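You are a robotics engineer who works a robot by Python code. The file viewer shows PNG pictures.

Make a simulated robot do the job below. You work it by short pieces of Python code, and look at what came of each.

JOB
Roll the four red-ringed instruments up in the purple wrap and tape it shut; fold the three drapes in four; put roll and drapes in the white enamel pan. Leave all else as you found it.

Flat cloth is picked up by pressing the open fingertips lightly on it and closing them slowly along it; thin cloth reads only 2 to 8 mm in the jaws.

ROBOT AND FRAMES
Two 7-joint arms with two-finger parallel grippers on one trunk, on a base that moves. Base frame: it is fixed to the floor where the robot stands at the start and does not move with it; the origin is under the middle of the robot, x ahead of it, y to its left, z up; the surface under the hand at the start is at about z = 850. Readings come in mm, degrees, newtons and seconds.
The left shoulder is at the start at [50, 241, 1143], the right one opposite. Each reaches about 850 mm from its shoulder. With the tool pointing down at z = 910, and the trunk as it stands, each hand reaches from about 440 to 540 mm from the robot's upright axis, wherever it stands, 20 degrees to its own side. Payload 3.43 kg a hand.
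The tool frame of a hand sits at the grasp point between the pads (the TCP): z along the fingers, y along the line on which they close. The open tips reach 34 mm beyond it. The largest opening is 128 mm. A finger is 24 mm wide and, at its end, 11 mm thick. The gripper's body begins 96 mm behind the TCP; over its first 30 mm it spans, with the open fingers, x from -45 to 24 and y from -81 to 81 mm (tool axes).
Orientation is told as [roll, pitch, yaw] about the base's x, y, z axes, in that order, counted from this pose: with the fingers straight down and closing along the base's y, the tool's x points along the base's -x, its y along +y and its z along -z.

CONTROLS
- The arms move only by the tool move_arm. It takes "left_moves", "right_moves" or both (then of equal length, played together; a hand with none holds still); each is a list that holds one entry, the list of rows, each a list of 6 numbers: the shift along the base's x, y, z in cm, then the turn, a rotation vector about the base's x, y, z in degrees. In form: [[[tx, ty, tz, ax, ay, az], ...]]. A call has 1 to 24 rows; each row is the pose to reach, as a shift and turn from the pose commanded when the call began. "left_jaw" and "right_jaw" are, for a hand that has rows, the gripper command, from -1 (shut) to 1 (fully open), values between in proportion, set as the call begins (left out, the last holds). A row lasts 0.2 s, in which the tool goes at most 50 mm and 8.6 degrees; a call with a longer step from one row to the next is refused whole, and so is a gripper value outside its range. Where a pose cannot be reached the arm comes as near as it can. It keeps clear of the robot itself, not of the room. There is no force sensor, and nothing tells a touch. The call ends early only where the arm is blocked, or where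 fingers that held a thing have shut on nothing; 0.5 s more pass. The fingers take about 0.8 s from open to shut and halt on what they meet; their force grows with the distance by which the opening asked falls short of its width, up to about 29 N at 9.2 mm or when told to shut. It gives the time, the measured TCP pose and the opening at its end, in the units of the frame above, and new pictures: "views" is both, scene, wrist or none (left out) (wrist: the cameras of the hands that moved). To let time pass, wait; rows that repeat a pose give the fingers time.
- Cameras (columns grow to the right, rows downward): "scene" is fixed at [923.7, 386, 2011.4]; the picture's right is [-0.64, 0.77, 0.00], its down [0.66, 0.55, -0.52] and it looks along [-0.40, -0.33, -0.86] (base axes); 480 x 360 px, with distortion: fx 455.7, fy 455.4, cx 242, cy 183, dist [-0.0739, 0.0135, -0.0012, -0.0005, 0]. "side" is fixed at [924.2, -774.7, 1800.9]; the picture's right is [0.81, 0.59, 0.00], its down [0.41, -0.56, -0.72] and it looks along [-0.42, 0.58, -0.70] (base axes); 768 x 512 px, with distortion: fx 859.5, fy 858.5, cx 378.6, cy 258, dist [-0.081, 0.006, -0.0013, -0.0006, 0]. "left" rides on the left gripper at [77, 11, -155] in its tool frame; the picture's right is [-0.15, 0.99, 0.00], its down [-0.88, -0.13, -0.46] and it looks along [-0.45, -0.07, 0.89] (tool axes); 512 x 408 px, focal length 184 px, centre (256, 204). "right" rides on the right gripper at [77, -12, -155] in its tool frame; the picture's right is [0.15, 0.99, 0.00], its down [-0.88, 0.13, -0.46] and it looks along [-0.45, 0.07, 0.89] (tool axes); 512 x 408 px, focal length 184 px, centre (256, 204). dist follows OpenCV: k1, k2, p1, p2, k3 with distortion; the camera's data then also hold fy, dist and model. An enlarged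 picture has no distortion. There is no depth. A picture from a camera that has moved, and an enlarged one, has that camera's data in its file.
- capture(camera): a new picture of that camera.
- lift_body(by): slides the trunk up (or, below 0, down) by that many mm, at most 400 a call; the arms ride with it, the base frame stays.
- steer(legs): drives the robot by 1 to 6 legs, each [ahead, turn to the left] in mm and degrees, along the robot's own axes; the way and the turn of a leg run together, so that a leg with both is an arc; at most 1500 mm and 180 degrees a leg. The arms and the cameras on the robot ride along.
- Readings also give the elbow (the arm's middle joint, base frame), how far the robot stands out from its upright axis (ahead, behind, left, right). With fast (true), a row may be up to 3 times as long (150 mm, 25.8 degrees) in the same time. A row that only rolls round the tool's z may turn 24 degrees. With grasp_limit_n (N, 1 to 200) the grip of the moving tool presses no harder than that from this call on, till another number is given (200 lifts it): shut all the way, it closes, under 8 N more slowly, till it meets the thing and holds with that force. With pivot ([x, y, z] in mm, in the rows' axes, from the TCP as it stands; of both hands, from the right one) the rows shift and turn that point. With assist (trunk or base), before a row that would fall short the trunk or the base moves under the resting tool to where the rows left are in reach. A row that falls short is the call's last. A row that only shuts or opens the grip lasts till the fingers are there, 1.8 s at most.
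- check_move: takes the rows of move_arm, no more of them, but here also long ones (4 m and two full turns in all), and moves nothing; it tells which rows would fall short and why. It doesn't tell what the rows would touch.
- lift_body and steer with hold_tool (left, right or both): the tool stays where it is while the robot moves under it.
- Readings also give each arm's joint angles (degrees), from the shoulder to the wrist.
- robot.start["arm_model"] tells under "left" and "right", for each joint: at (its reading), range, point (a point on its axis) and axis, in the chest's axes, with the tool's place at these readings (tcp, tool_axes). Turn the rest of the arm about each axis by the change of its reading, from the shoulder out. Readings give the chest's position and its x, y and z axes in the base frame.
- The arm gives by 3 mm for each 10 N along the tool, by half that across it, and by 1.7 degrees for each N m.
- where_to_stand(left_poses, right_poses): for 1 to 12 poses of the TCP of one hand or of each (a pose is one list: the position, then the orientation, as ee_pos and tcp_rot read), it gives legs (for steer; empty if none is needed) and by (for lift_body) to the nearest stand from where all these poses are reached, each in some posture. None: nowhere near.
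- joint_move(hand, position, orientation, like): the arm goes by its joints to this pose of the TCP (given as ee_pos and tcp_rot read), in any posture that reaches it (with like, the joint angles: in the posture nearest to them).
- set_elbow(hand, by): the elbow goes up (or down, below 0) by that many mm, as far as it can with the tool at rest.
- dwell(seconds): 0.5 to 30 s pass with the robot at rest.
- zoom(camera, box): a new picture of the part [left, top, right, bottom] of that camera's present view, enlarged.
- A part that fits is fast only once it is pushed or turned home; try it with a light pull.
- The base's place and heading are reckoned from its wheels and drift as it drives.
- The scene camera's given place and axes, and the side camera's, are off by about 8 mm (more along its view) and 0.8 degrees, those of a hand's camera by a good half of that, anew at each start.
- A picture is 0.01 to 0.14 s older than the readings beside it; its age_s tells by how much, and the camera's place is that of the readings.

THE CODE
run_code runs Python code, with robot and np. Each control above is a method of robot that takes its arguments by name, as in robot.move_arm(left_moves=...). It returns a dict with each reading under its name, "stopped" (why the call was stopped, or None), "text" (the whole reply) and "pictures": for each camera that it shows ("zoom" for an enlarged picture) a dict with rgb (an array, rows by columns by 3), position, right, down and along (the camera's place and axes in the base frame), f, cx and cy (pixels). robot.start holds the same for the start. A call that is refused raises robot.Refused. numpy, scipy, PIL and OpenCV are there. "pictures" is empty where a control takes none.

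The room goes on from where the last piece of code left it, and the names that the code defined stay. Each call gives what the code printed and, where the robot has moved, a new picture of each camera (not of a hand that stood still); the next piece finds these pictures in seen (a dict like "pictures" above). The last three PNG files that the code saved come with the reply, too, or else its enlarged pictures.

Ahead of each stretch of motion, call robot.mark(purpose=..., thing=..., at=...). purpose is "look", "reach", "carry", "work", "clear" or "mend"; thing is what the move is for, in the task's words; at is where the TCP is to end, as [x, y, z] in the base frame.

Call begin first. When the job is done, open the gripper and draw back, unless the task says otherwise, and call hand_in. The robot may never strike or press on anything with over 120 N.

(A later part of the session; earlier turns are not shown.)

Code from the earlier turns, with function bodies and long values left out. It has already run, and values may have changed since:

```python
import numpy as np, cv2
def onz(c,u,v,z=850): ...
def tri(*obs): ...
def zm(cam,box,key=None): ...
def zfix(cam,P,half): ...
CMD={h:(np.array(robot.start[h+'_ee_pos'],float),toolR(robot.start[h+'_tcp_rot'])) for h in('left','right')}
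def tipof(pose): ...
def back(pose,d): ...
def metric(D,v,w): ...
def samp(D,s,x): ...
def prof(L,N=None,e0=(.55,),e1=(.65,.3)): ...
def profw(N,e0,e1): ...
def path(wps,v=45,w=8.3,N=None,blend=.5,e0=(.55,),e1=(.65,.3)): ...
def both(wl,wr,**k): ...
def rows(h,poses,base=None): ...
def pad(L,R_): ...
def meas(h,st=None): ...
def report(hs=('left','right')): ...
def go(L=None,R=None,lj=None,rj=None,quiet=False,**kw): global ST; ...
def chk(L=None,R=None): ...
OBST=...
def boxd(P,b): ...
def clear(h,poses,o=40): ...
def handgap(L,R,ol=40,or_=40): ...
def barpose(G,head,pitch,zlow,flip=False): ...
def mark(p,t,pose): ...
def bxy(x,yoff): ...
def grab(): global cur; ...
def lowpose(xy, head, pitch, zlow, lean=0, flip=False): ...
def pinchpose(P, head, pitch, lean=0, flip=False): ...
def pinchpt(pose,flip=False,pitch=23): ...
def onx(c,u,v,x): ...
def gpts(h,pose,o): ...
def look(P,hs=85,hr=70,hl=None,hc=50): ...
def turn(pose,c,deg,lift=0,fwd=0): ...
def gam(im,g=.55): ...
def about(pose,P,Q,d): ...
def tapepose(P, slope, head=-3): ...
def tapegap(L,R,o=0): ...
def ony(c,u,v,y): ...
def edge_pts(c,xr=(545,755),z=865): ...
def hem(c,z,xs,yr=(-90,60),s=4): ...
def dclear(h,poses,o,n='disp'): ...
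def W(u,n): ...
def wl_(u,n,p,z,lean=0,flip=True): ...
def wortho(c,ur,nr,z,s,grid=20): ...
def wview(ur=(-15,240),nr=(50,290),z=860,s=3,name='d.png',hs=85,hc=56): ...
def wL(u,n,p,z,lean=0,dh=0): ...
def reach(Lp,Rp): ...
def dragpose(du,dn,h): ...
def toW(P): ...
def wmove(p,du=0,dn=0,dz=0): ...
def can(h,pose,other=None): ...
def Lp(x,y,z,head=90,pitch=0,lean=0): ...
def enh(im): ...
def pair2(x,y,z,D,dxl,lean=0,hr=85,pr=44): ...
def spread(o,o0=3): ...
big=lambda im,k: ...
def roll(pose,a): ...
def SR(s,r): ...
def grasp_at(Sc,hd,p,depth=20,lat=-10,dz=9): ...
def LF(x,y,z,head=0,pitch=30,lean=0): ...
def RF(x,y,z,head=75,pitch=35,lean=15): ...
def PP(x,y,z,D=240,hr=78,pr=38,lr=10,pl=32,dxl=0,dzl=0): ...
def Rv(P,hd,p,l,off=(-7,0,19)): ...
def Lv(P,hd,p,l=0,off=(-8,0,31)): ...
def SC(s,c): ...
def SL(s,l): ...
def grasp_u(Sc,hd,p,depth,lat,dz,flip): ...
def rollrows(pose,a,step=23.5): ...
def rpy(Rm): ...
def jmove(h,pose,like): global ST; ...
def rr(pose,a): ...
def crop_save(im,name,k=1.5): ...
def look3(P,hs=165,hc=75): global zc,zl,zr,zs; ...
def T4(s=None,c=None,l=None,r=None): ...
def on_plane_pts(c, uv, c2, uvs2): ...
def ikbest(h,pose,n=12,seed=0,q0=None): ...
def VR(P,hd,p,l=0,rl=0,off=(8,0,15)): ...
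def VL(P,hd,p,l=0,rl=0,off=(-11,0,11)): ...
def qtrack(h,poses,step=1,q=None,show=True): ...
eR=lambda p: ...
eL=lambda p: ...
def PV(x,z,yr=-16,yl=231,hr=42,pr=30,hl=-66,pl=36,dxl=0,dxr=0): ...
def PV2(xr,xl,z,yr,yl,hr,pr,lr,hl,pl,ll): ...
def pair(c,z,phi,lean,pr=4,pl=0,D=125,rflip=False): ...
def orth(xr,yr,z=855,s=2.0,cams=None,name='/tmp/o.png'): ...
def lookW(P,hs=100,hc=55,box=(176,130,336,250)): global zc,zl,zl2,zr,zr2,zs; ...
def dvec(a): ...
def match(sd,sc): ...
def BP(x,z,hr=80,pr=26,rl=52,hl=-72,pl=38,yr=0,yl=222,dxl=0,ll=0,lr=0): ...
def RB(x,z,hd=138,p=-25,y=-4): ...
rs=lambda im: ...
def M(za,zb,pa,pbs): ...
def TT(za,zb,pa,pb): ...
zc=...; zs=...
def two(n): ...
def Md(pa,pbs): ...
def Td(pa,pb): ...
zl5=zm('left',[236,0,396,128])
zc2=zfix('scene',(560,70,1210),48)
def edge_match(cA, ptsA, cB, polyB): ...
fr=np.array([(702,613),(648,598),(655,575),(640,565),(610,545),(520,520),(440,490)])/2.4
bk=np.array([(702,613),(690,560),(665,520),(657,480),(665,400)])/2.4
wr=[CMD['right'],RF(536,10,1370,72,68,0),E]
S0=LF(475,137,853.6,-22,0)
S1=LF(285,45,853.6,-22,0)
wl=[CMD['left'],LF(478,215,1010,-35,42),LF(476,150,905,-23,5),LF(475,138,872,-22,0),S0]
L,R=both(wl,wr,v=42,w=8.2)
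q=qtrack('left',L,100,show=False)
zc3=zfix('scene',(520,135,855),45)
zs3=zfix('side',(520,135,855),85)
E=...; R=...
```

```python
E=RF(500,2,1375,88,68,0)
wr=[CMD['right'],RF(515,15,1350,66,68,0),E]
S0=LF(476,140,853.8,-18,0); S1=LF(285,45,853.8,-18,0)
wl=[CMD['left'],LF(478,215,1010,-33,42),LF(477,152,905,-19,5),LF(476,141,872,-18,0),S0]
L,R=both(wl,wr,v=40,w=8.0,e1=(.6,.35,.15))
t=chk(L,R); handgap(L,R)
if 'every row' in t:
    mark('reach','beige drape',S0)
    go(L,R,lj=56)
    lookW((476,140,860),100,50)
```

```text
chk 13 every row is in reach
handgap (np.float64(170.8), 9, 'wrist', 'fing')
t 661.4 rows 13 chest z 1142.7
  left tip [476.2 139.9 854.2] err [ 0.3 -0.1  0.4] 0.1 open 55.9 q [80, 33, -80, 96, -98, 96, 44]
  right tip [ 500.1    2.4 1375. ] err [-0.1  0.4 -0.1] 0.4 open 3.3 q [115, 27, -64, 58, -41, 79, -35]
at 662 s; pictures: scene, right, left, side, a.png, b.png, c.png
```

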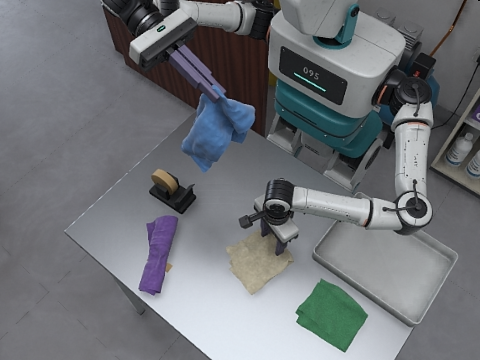

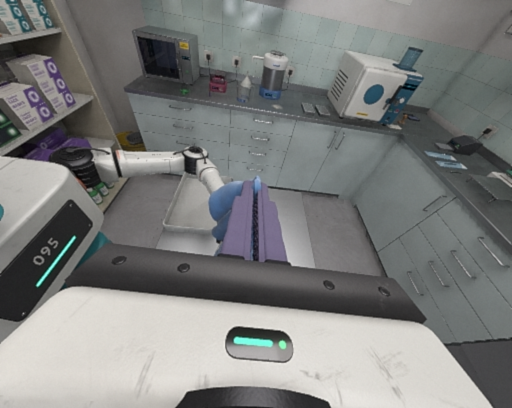

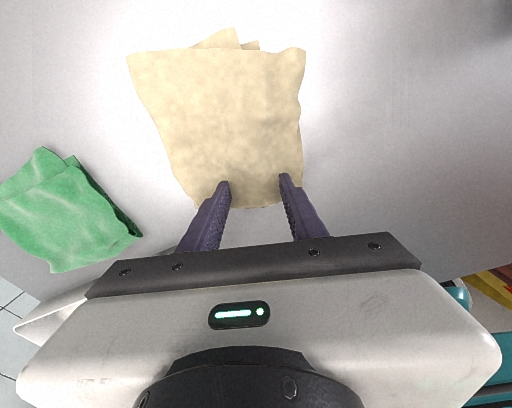

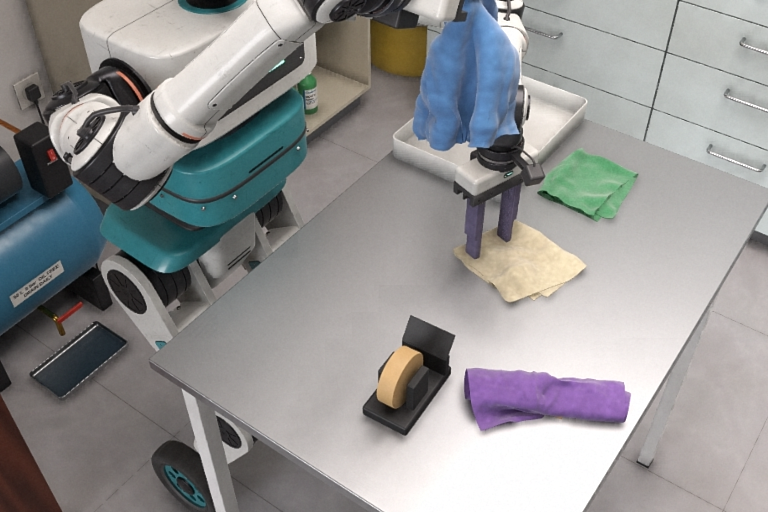

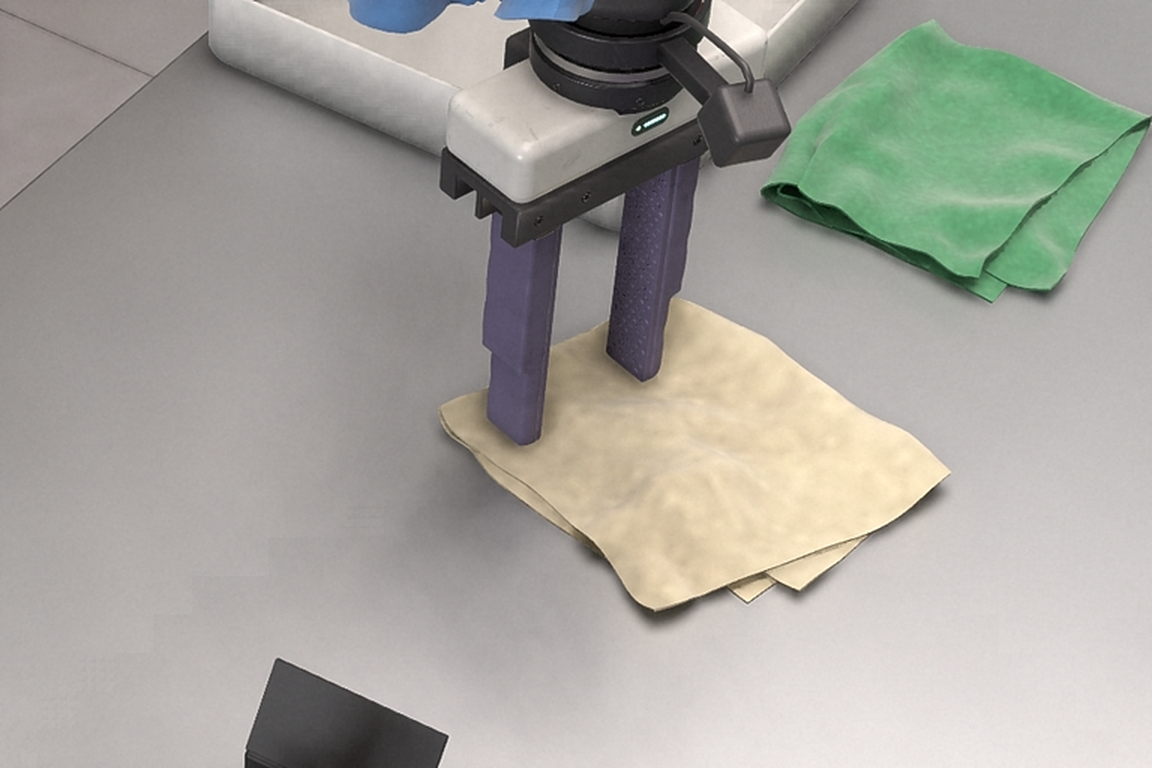

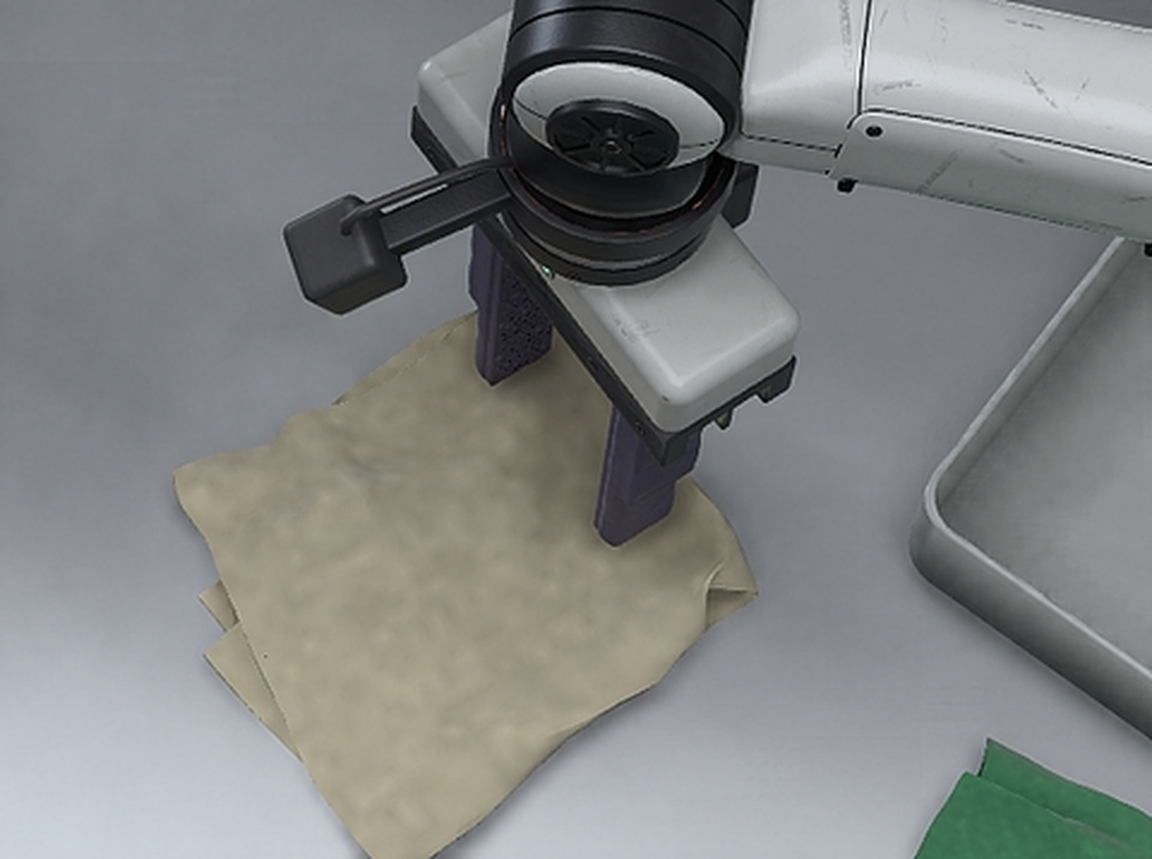

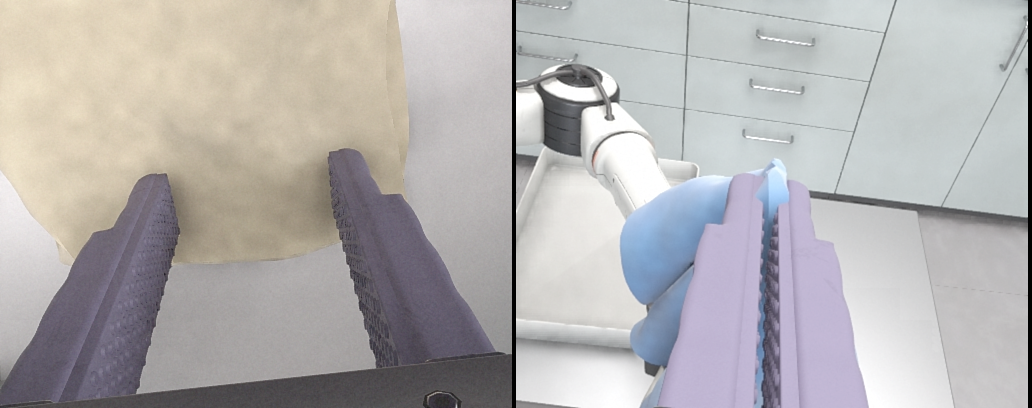

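```python
S1=LF(285,48,853.3,-18,0)
L=path([CMD['left'],LF(455,133,853.3,-18,0),LF(380,100,853.3,-18,0),S1],v=24,e0=(.4,.75),e1=(.65,.3))
t=chk(L)
if 'every row' in t:
    mark('carry','beige drape',S1)
    go(L)
    look3((480,30,1260),130,70)
```

```text
chk 11 every row is in reach
t 664.8 rows 11 chest z 1142.7
  left tip [284.7  48.2 853.8] err [-0.3  0.1  0.5] 0.1 open 55.9 q [77, 22, -83, 128, -98, 99, 86]
at 665 s; pictures: scene, left, side, a.png, b.png, c.png
```

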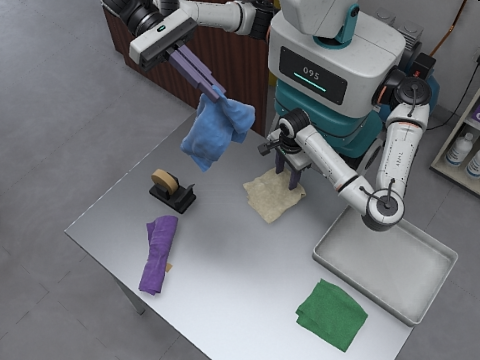

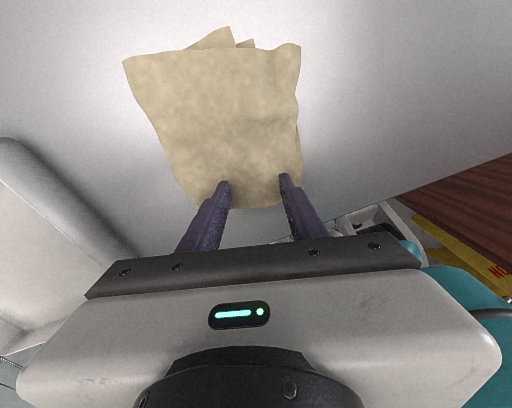

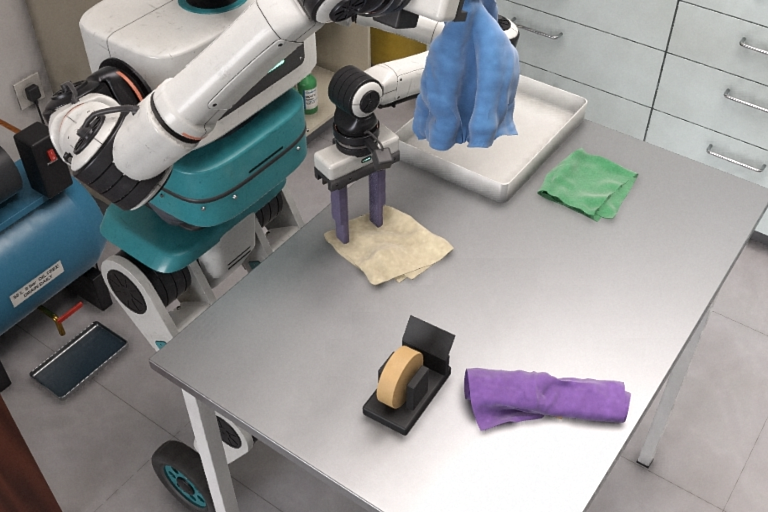

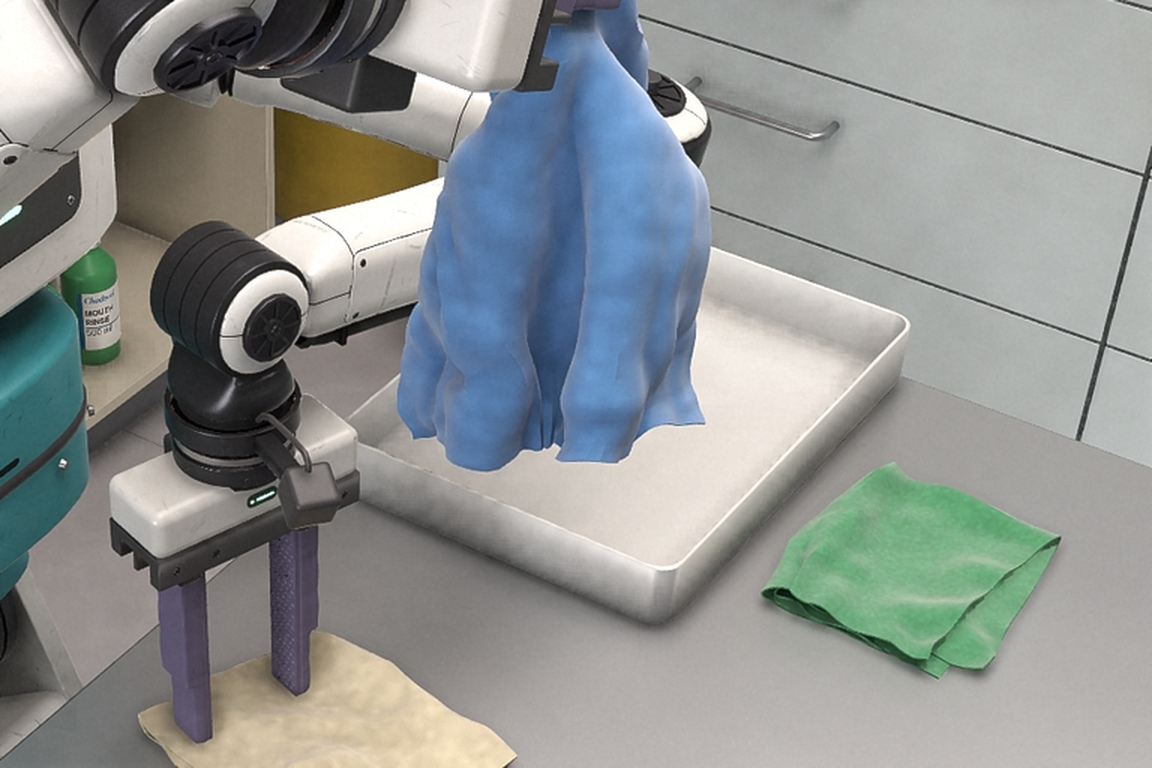

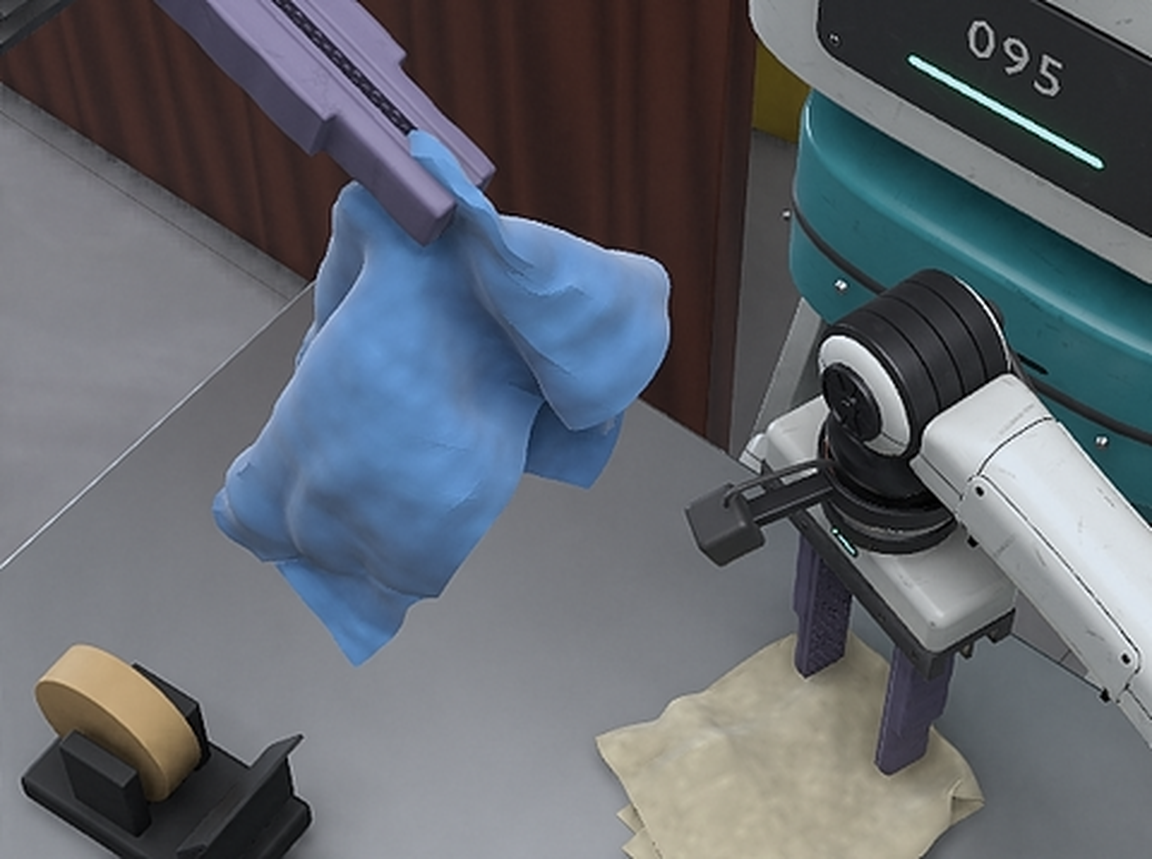

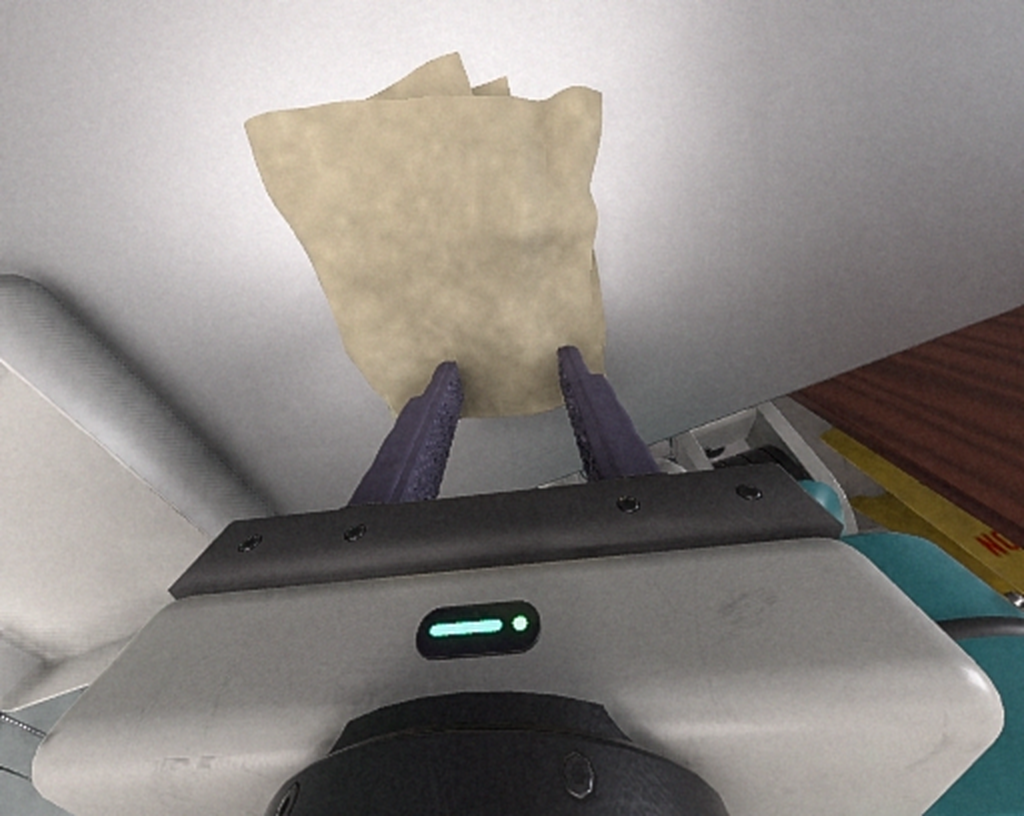

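```python
OBST['beige']=((243,440),(-48,128),(850,872)); OBST.pop('blue',None)
print('C',T4(s=(705,423),c=(357,665)))
for nm,px in (('A',(575,428)),('B',(587,487))):
    print(nm,[onz(zc,px[0]/2.4,px[1]/2.4,z).round().tolist() for z in (1300,1270,1240,1210)])
zs2=zfix('side',(510,-10,1200),90); crop_save(zs2['rgb'],'/tmp/a.png',1.5)
zc2=zfix('scene',(500,20,1260),48); crop_save(gam(zc2['rgb'],.8),'/tmp/b.png',2.4)
zr2=zm('right',[186,160,296,250]); crop_save(zr2['rgb'],'/tmp/c.png',2)
```

```text
C (array([5.6630e+02, 3.0000e-01, 1.1941e+03]), array([0.1, 0.1]))
A [[501.0, 46.0, 1300.0], [483.0, 31.0, 1270.0], [466.0, 17.0, 1240.0], [448.0, 3.0, 1210.0]]
B [[517.0, 63.0, 1300.0], [500.0, 50.0, 1270.0], [483.0, 36.0, 1240.0], [466.0, 22.0, 1210.0]]
at 665 s; pictures: a.png, b.png, c.png
```

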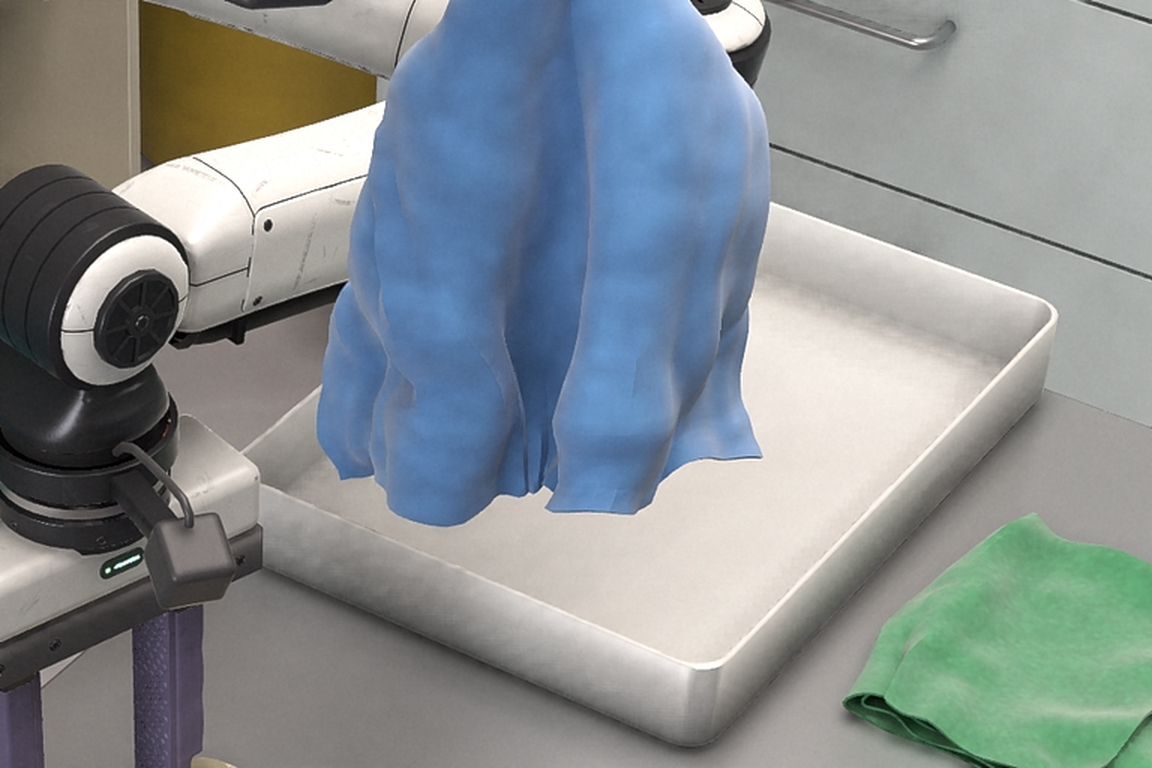

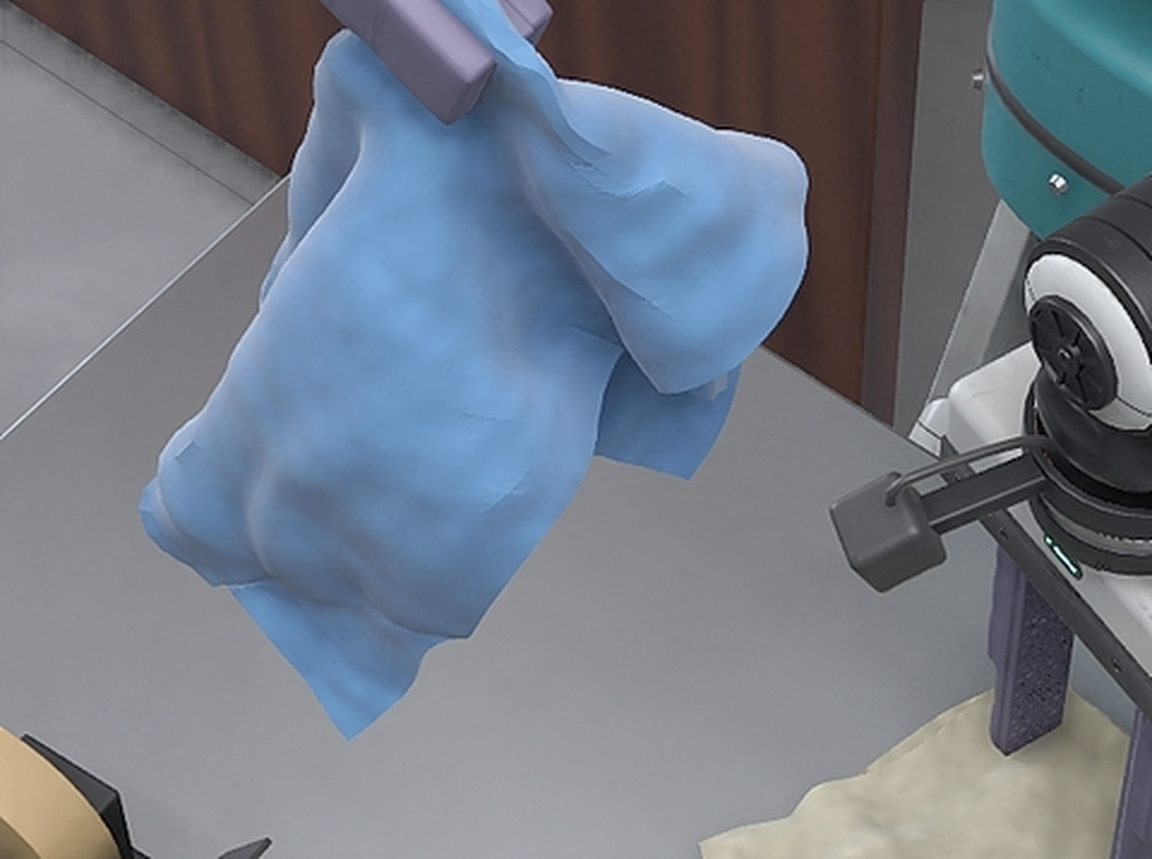

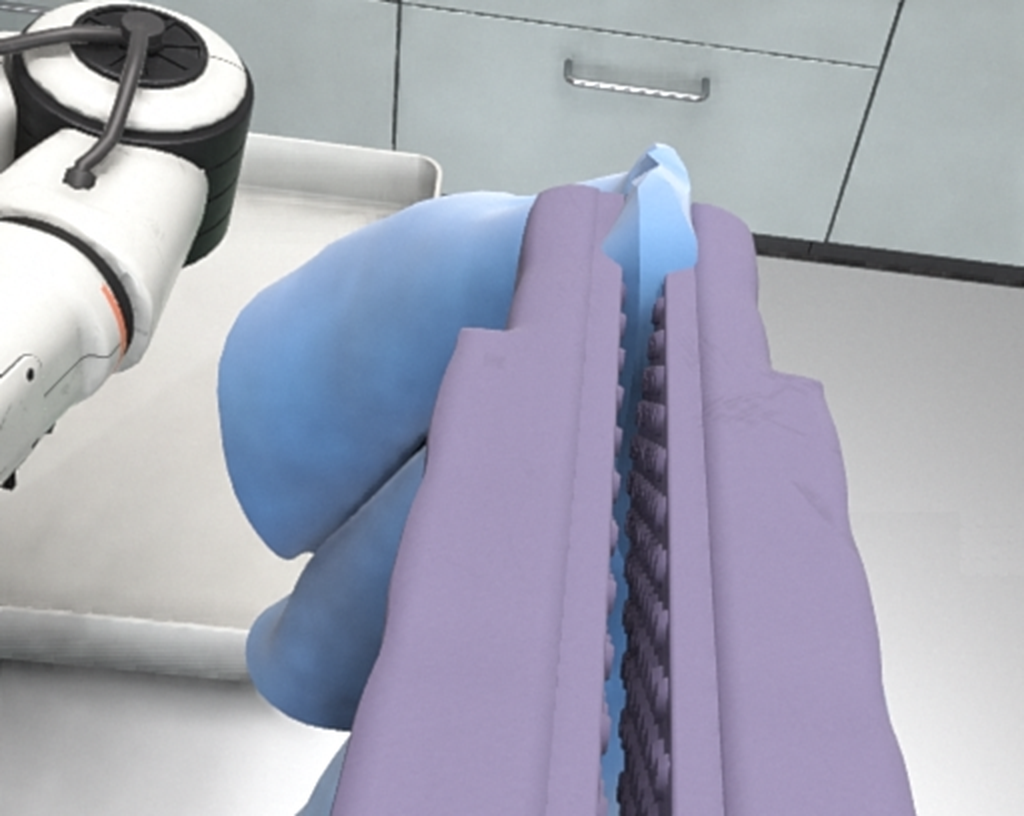

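```python
Pg=LF(440,165,1232,-68,76)
wl=[CMD['left'],LF(290,52,890,-19,2),LF(350,120,1010,-35,28),LF(410,165,1150,-55,58),Pg]
L=path(wl,v=46,w=8.3)
t=chk(L); qtrack('left',L,3); clear('left',L,56)
if 'every row' in t:
    mark('reach','blue drape',Pg)
    go(L[:2]+[],quiet=True) if False else None
    go(L)
    look3((490,25,1260),130,55)
    zl5=zm('left',[206,20,386,164]); crop_save(gam(zl5['rgb'],.7),'/tmp/c.png',2)
```

```text
chk 13 every row is in reach
   [80, 23, -80, 129, -95, 100, 86] 0.0 0.0 [339.0, 343.0, 1094.0]
   [86, 42, -62, 141, -91, 99, 65] 2.2 0.8 [291.0, 437.0, 1133.0]
   [68, 62, -28, 140, -85, 87, 30] 0.1 0.0 [198.0, 511.0, 1101.0]
   [51, 70, -9, 125, -67, 69, -5] 0.1 0.0 [145.0, 532.0, 1090.0]
   [52, 61, -7, 113, -59, 70, -19] 0.1 0.0 [182.0, 511.0, 1064.0]
   [52, 61, -7, 113, -59, 70, -19] 0.1 0.0 [182.0, 511.0, 1064.0]
left clear {'fing-table': (27.4, 0), 'fing-beige': (5.7, 0)}
t 667.8 rows 13 chest z 1143.2
  left tip [ 439.7  165.2 1232.2] err [-0.3  0.2  0.2] 0.0 open 55.9 q [71, 78, -37, 113, -41, 55, -32]
at 668 s; pictures: scene, left, side, a.png, b.png, c.png
```

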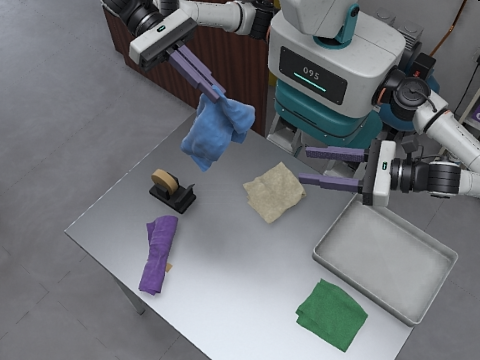

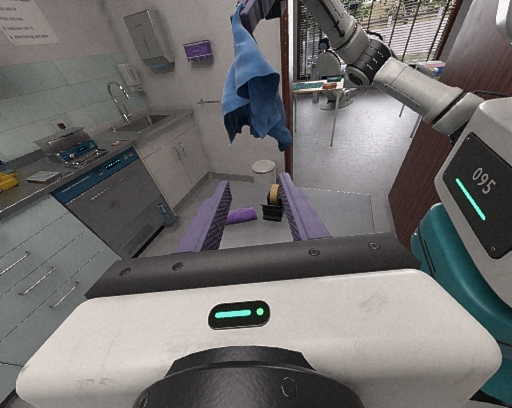

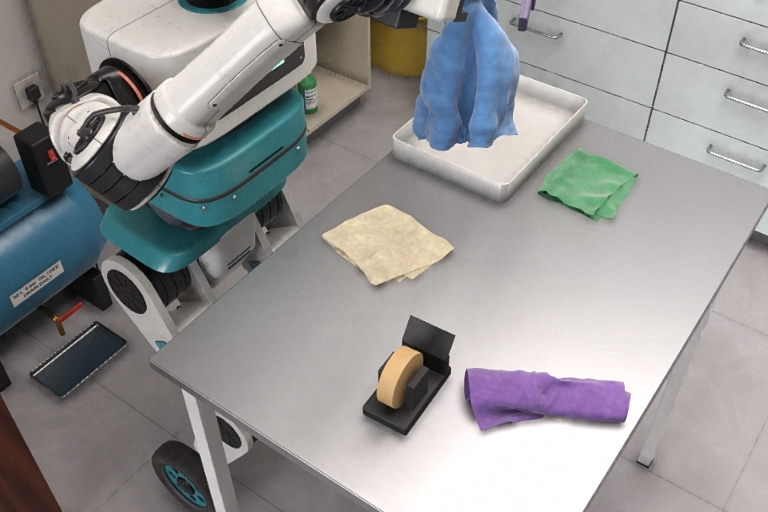

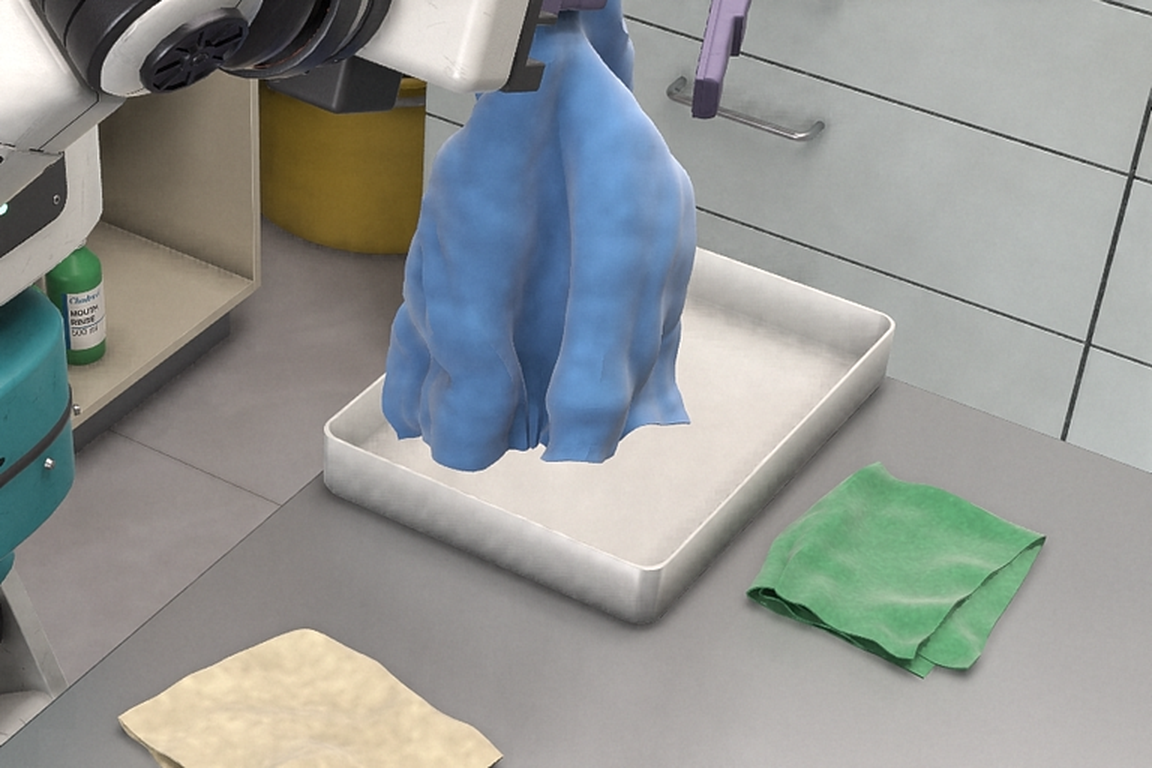

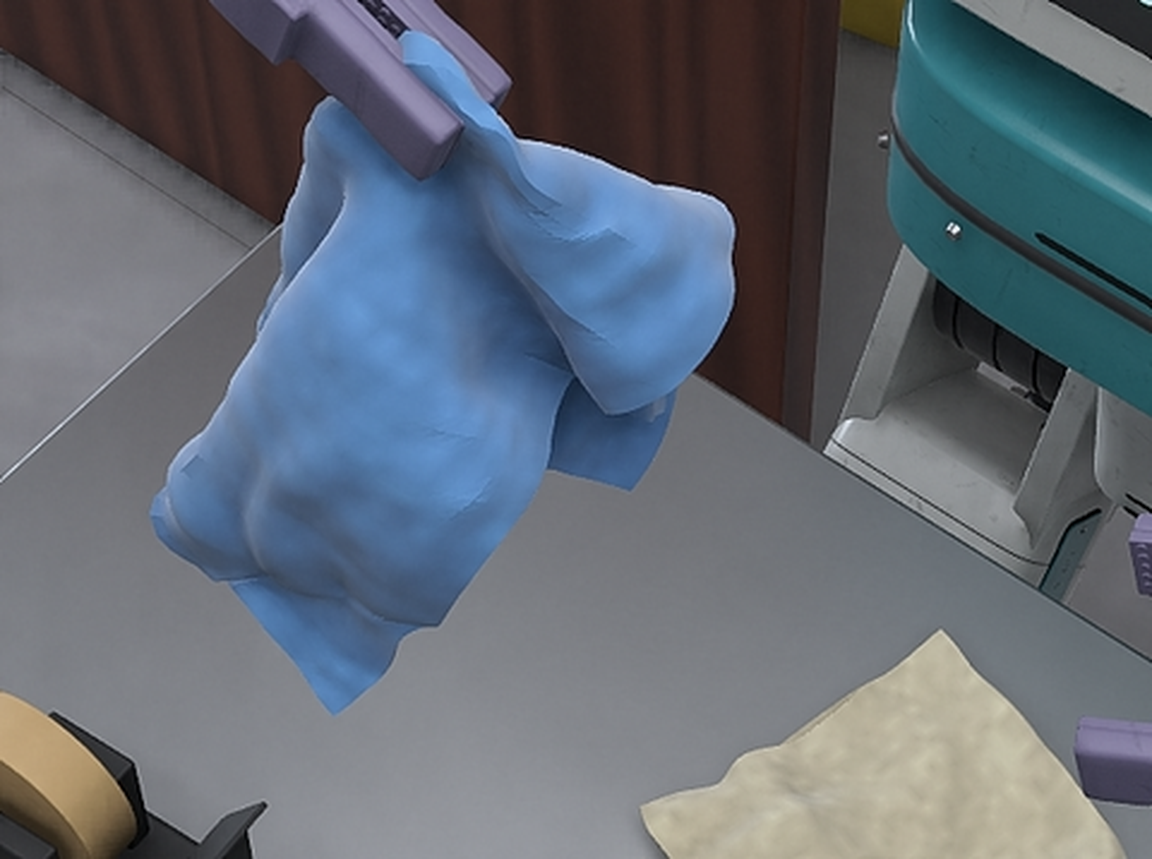

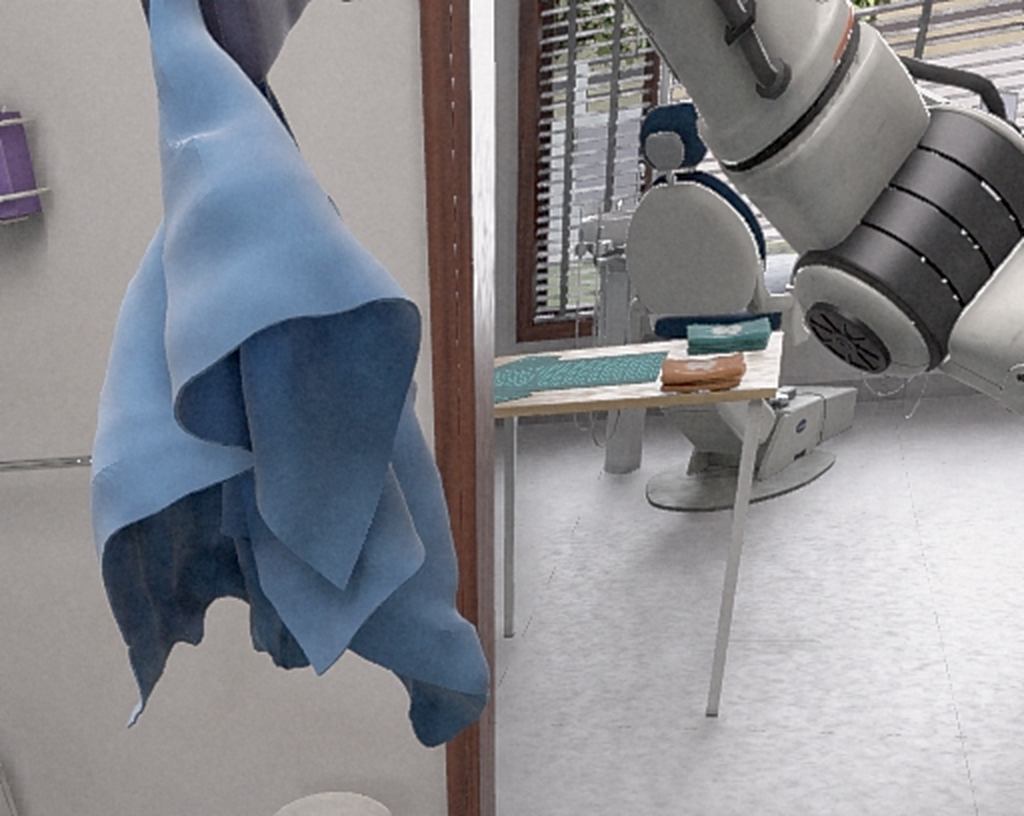

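```python
print('C',tri((zl5,130/2,725/2),(zc,335/2.4,713/2.4),(zs,690/1.5,422/1.5)))
ne=np.array([(130,725),(140,700),(128,650),(110,590),(103,555),(110,535),(160,510)])/2
edge_match(zc,np.array([(355,700),(375,685),(395,660),(402,635),(440,625),(470,580)])/2.4,zl5,ne)
fe=np.array([(130,725),(150,700),(165,660),(178,642),(200,643),(205,610),(230,597)])/2
edge_match(zc,np.array([(318,690),(300,662),(265,620),(232,583)])/2.4,zl5,fe)
zl6=zm('left',[212,110,262,150]); crop_save(gam(zl6['rgb'],.6),'/tmp/c.png',1.6)
zs2=zfix('side',(560,0,1205),45); crop_save(zs2['rgb'],'/tmp/a.png',1.2)
```

```text
C (array([ 5.6680e+02, -8.0000e-01,  1.1965e+03]), array([1.9, 1.7, 1. ]))
[148. 292.] [([562.5, 4.6, 1201.1], 0.2), ([562.5, 4.6, 1201.1], 0.2)] min 0.2
[156. 285.] [([557.9, 8.2, 1206.0], 0.1), ([557.8, 8.2, 1206.2], 0.1)] min 0.1
[165. 275.] [([551.9, 10.8, 1213.6], 0.1), ([552.0, 10.9, 1214.1], 0.1)] min 0.1
[168. 265.] [([550.5, 13.0, 1226.1], 0.1), ([550.6, 13.1, 1226.6], 0.1)] min 0.1
[183. 260.] [([545.1, 22.0, 1233.2], 0.0), ([545.1, 22.0, 1233.2], 0.0)] min 0.0
[196. 242.] [([541.2, 30.3, 1257.1], 0.0), ([541.2, 30.3, 1257.1], 0.0)] min 0.0
[132. 288.] [([565.6, -6.1, 1199.1], 0.0), ([565.6, -6.1, 1199.1], 0.0)] min 0.0
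[125. 276.] [([563.1, -14.5, 1202.0], 0.0), ([563.1, -14.5, 1202.0], 0.0)] min 0.0
[110. 258.] [([562.1, -27.3, 1209.2], 0.1), ([562.0, -27.4, 1209.5], 0.1)] min 0.1
[ 97. 243.] [([560.3, -40.4, 1213.3], 0.0), ([560.3, -40.4, 1213.3], 0.0)] min 0.0
at 668 s; pictures: c.png, a.png
```

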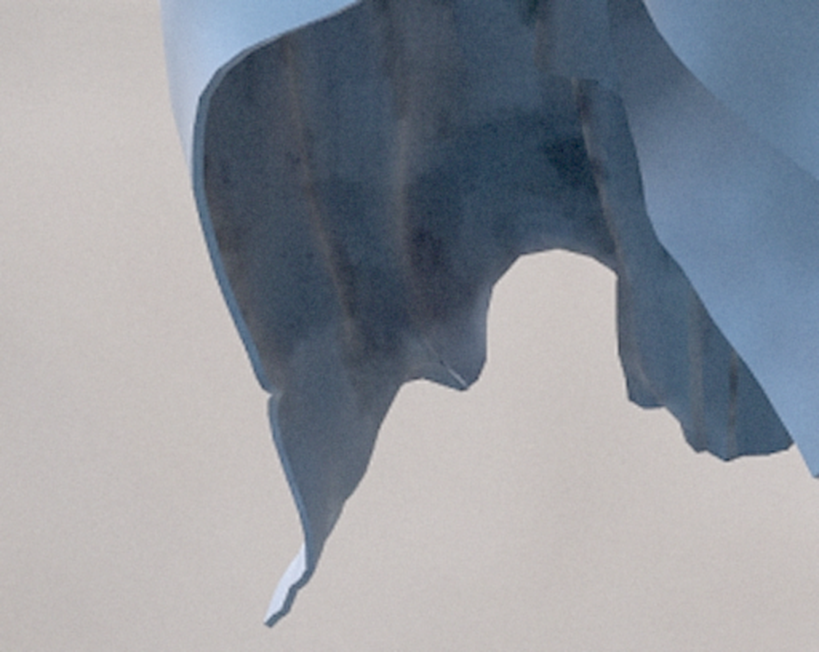

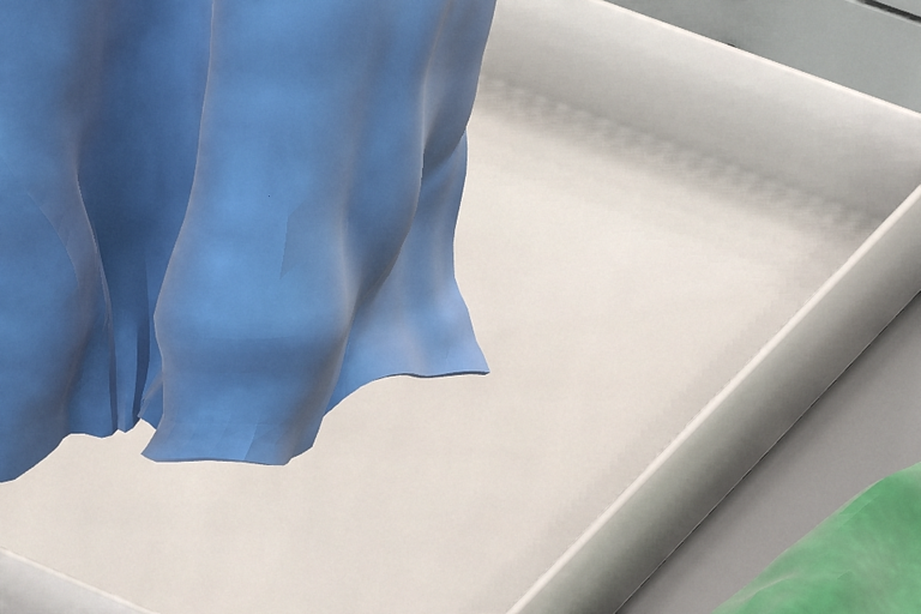

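```python
Sc=np.array([566.8,-0.5,1196.0])
G=grasp_at(Sc,-76,76,23,-6,7)
wl=[CMD['left'],back(G,115),back(G,50),G]
L=path(wl,v=36,w=8,e1=(.6,.3))
t=chk(L); handgap(L,[CMD['right']]); print(tipof(G))
if 'every row' in t:
    mark('reach','blue drape',G)
    go(L,lj=30)
    lookW(Sc+[0,0,15],70,40)
```

```text
chk 9 every row is in reach
handgap (np.float64(109.5), 8, 'cam', 'fing')
[ 566.54242924  -24.26833308 1203.        ]
t 670.0 rows 9 chest z 1142.6
  left tip [ 566.2  -24.2 1202.8] err [-0.3  0.1 -0.2] 0.2 open 30.7 q [82, 35, -55, 87, -62, 52, -32]
at 670 s; pictures: scene, left, side, a.png, b.png, c.png
```

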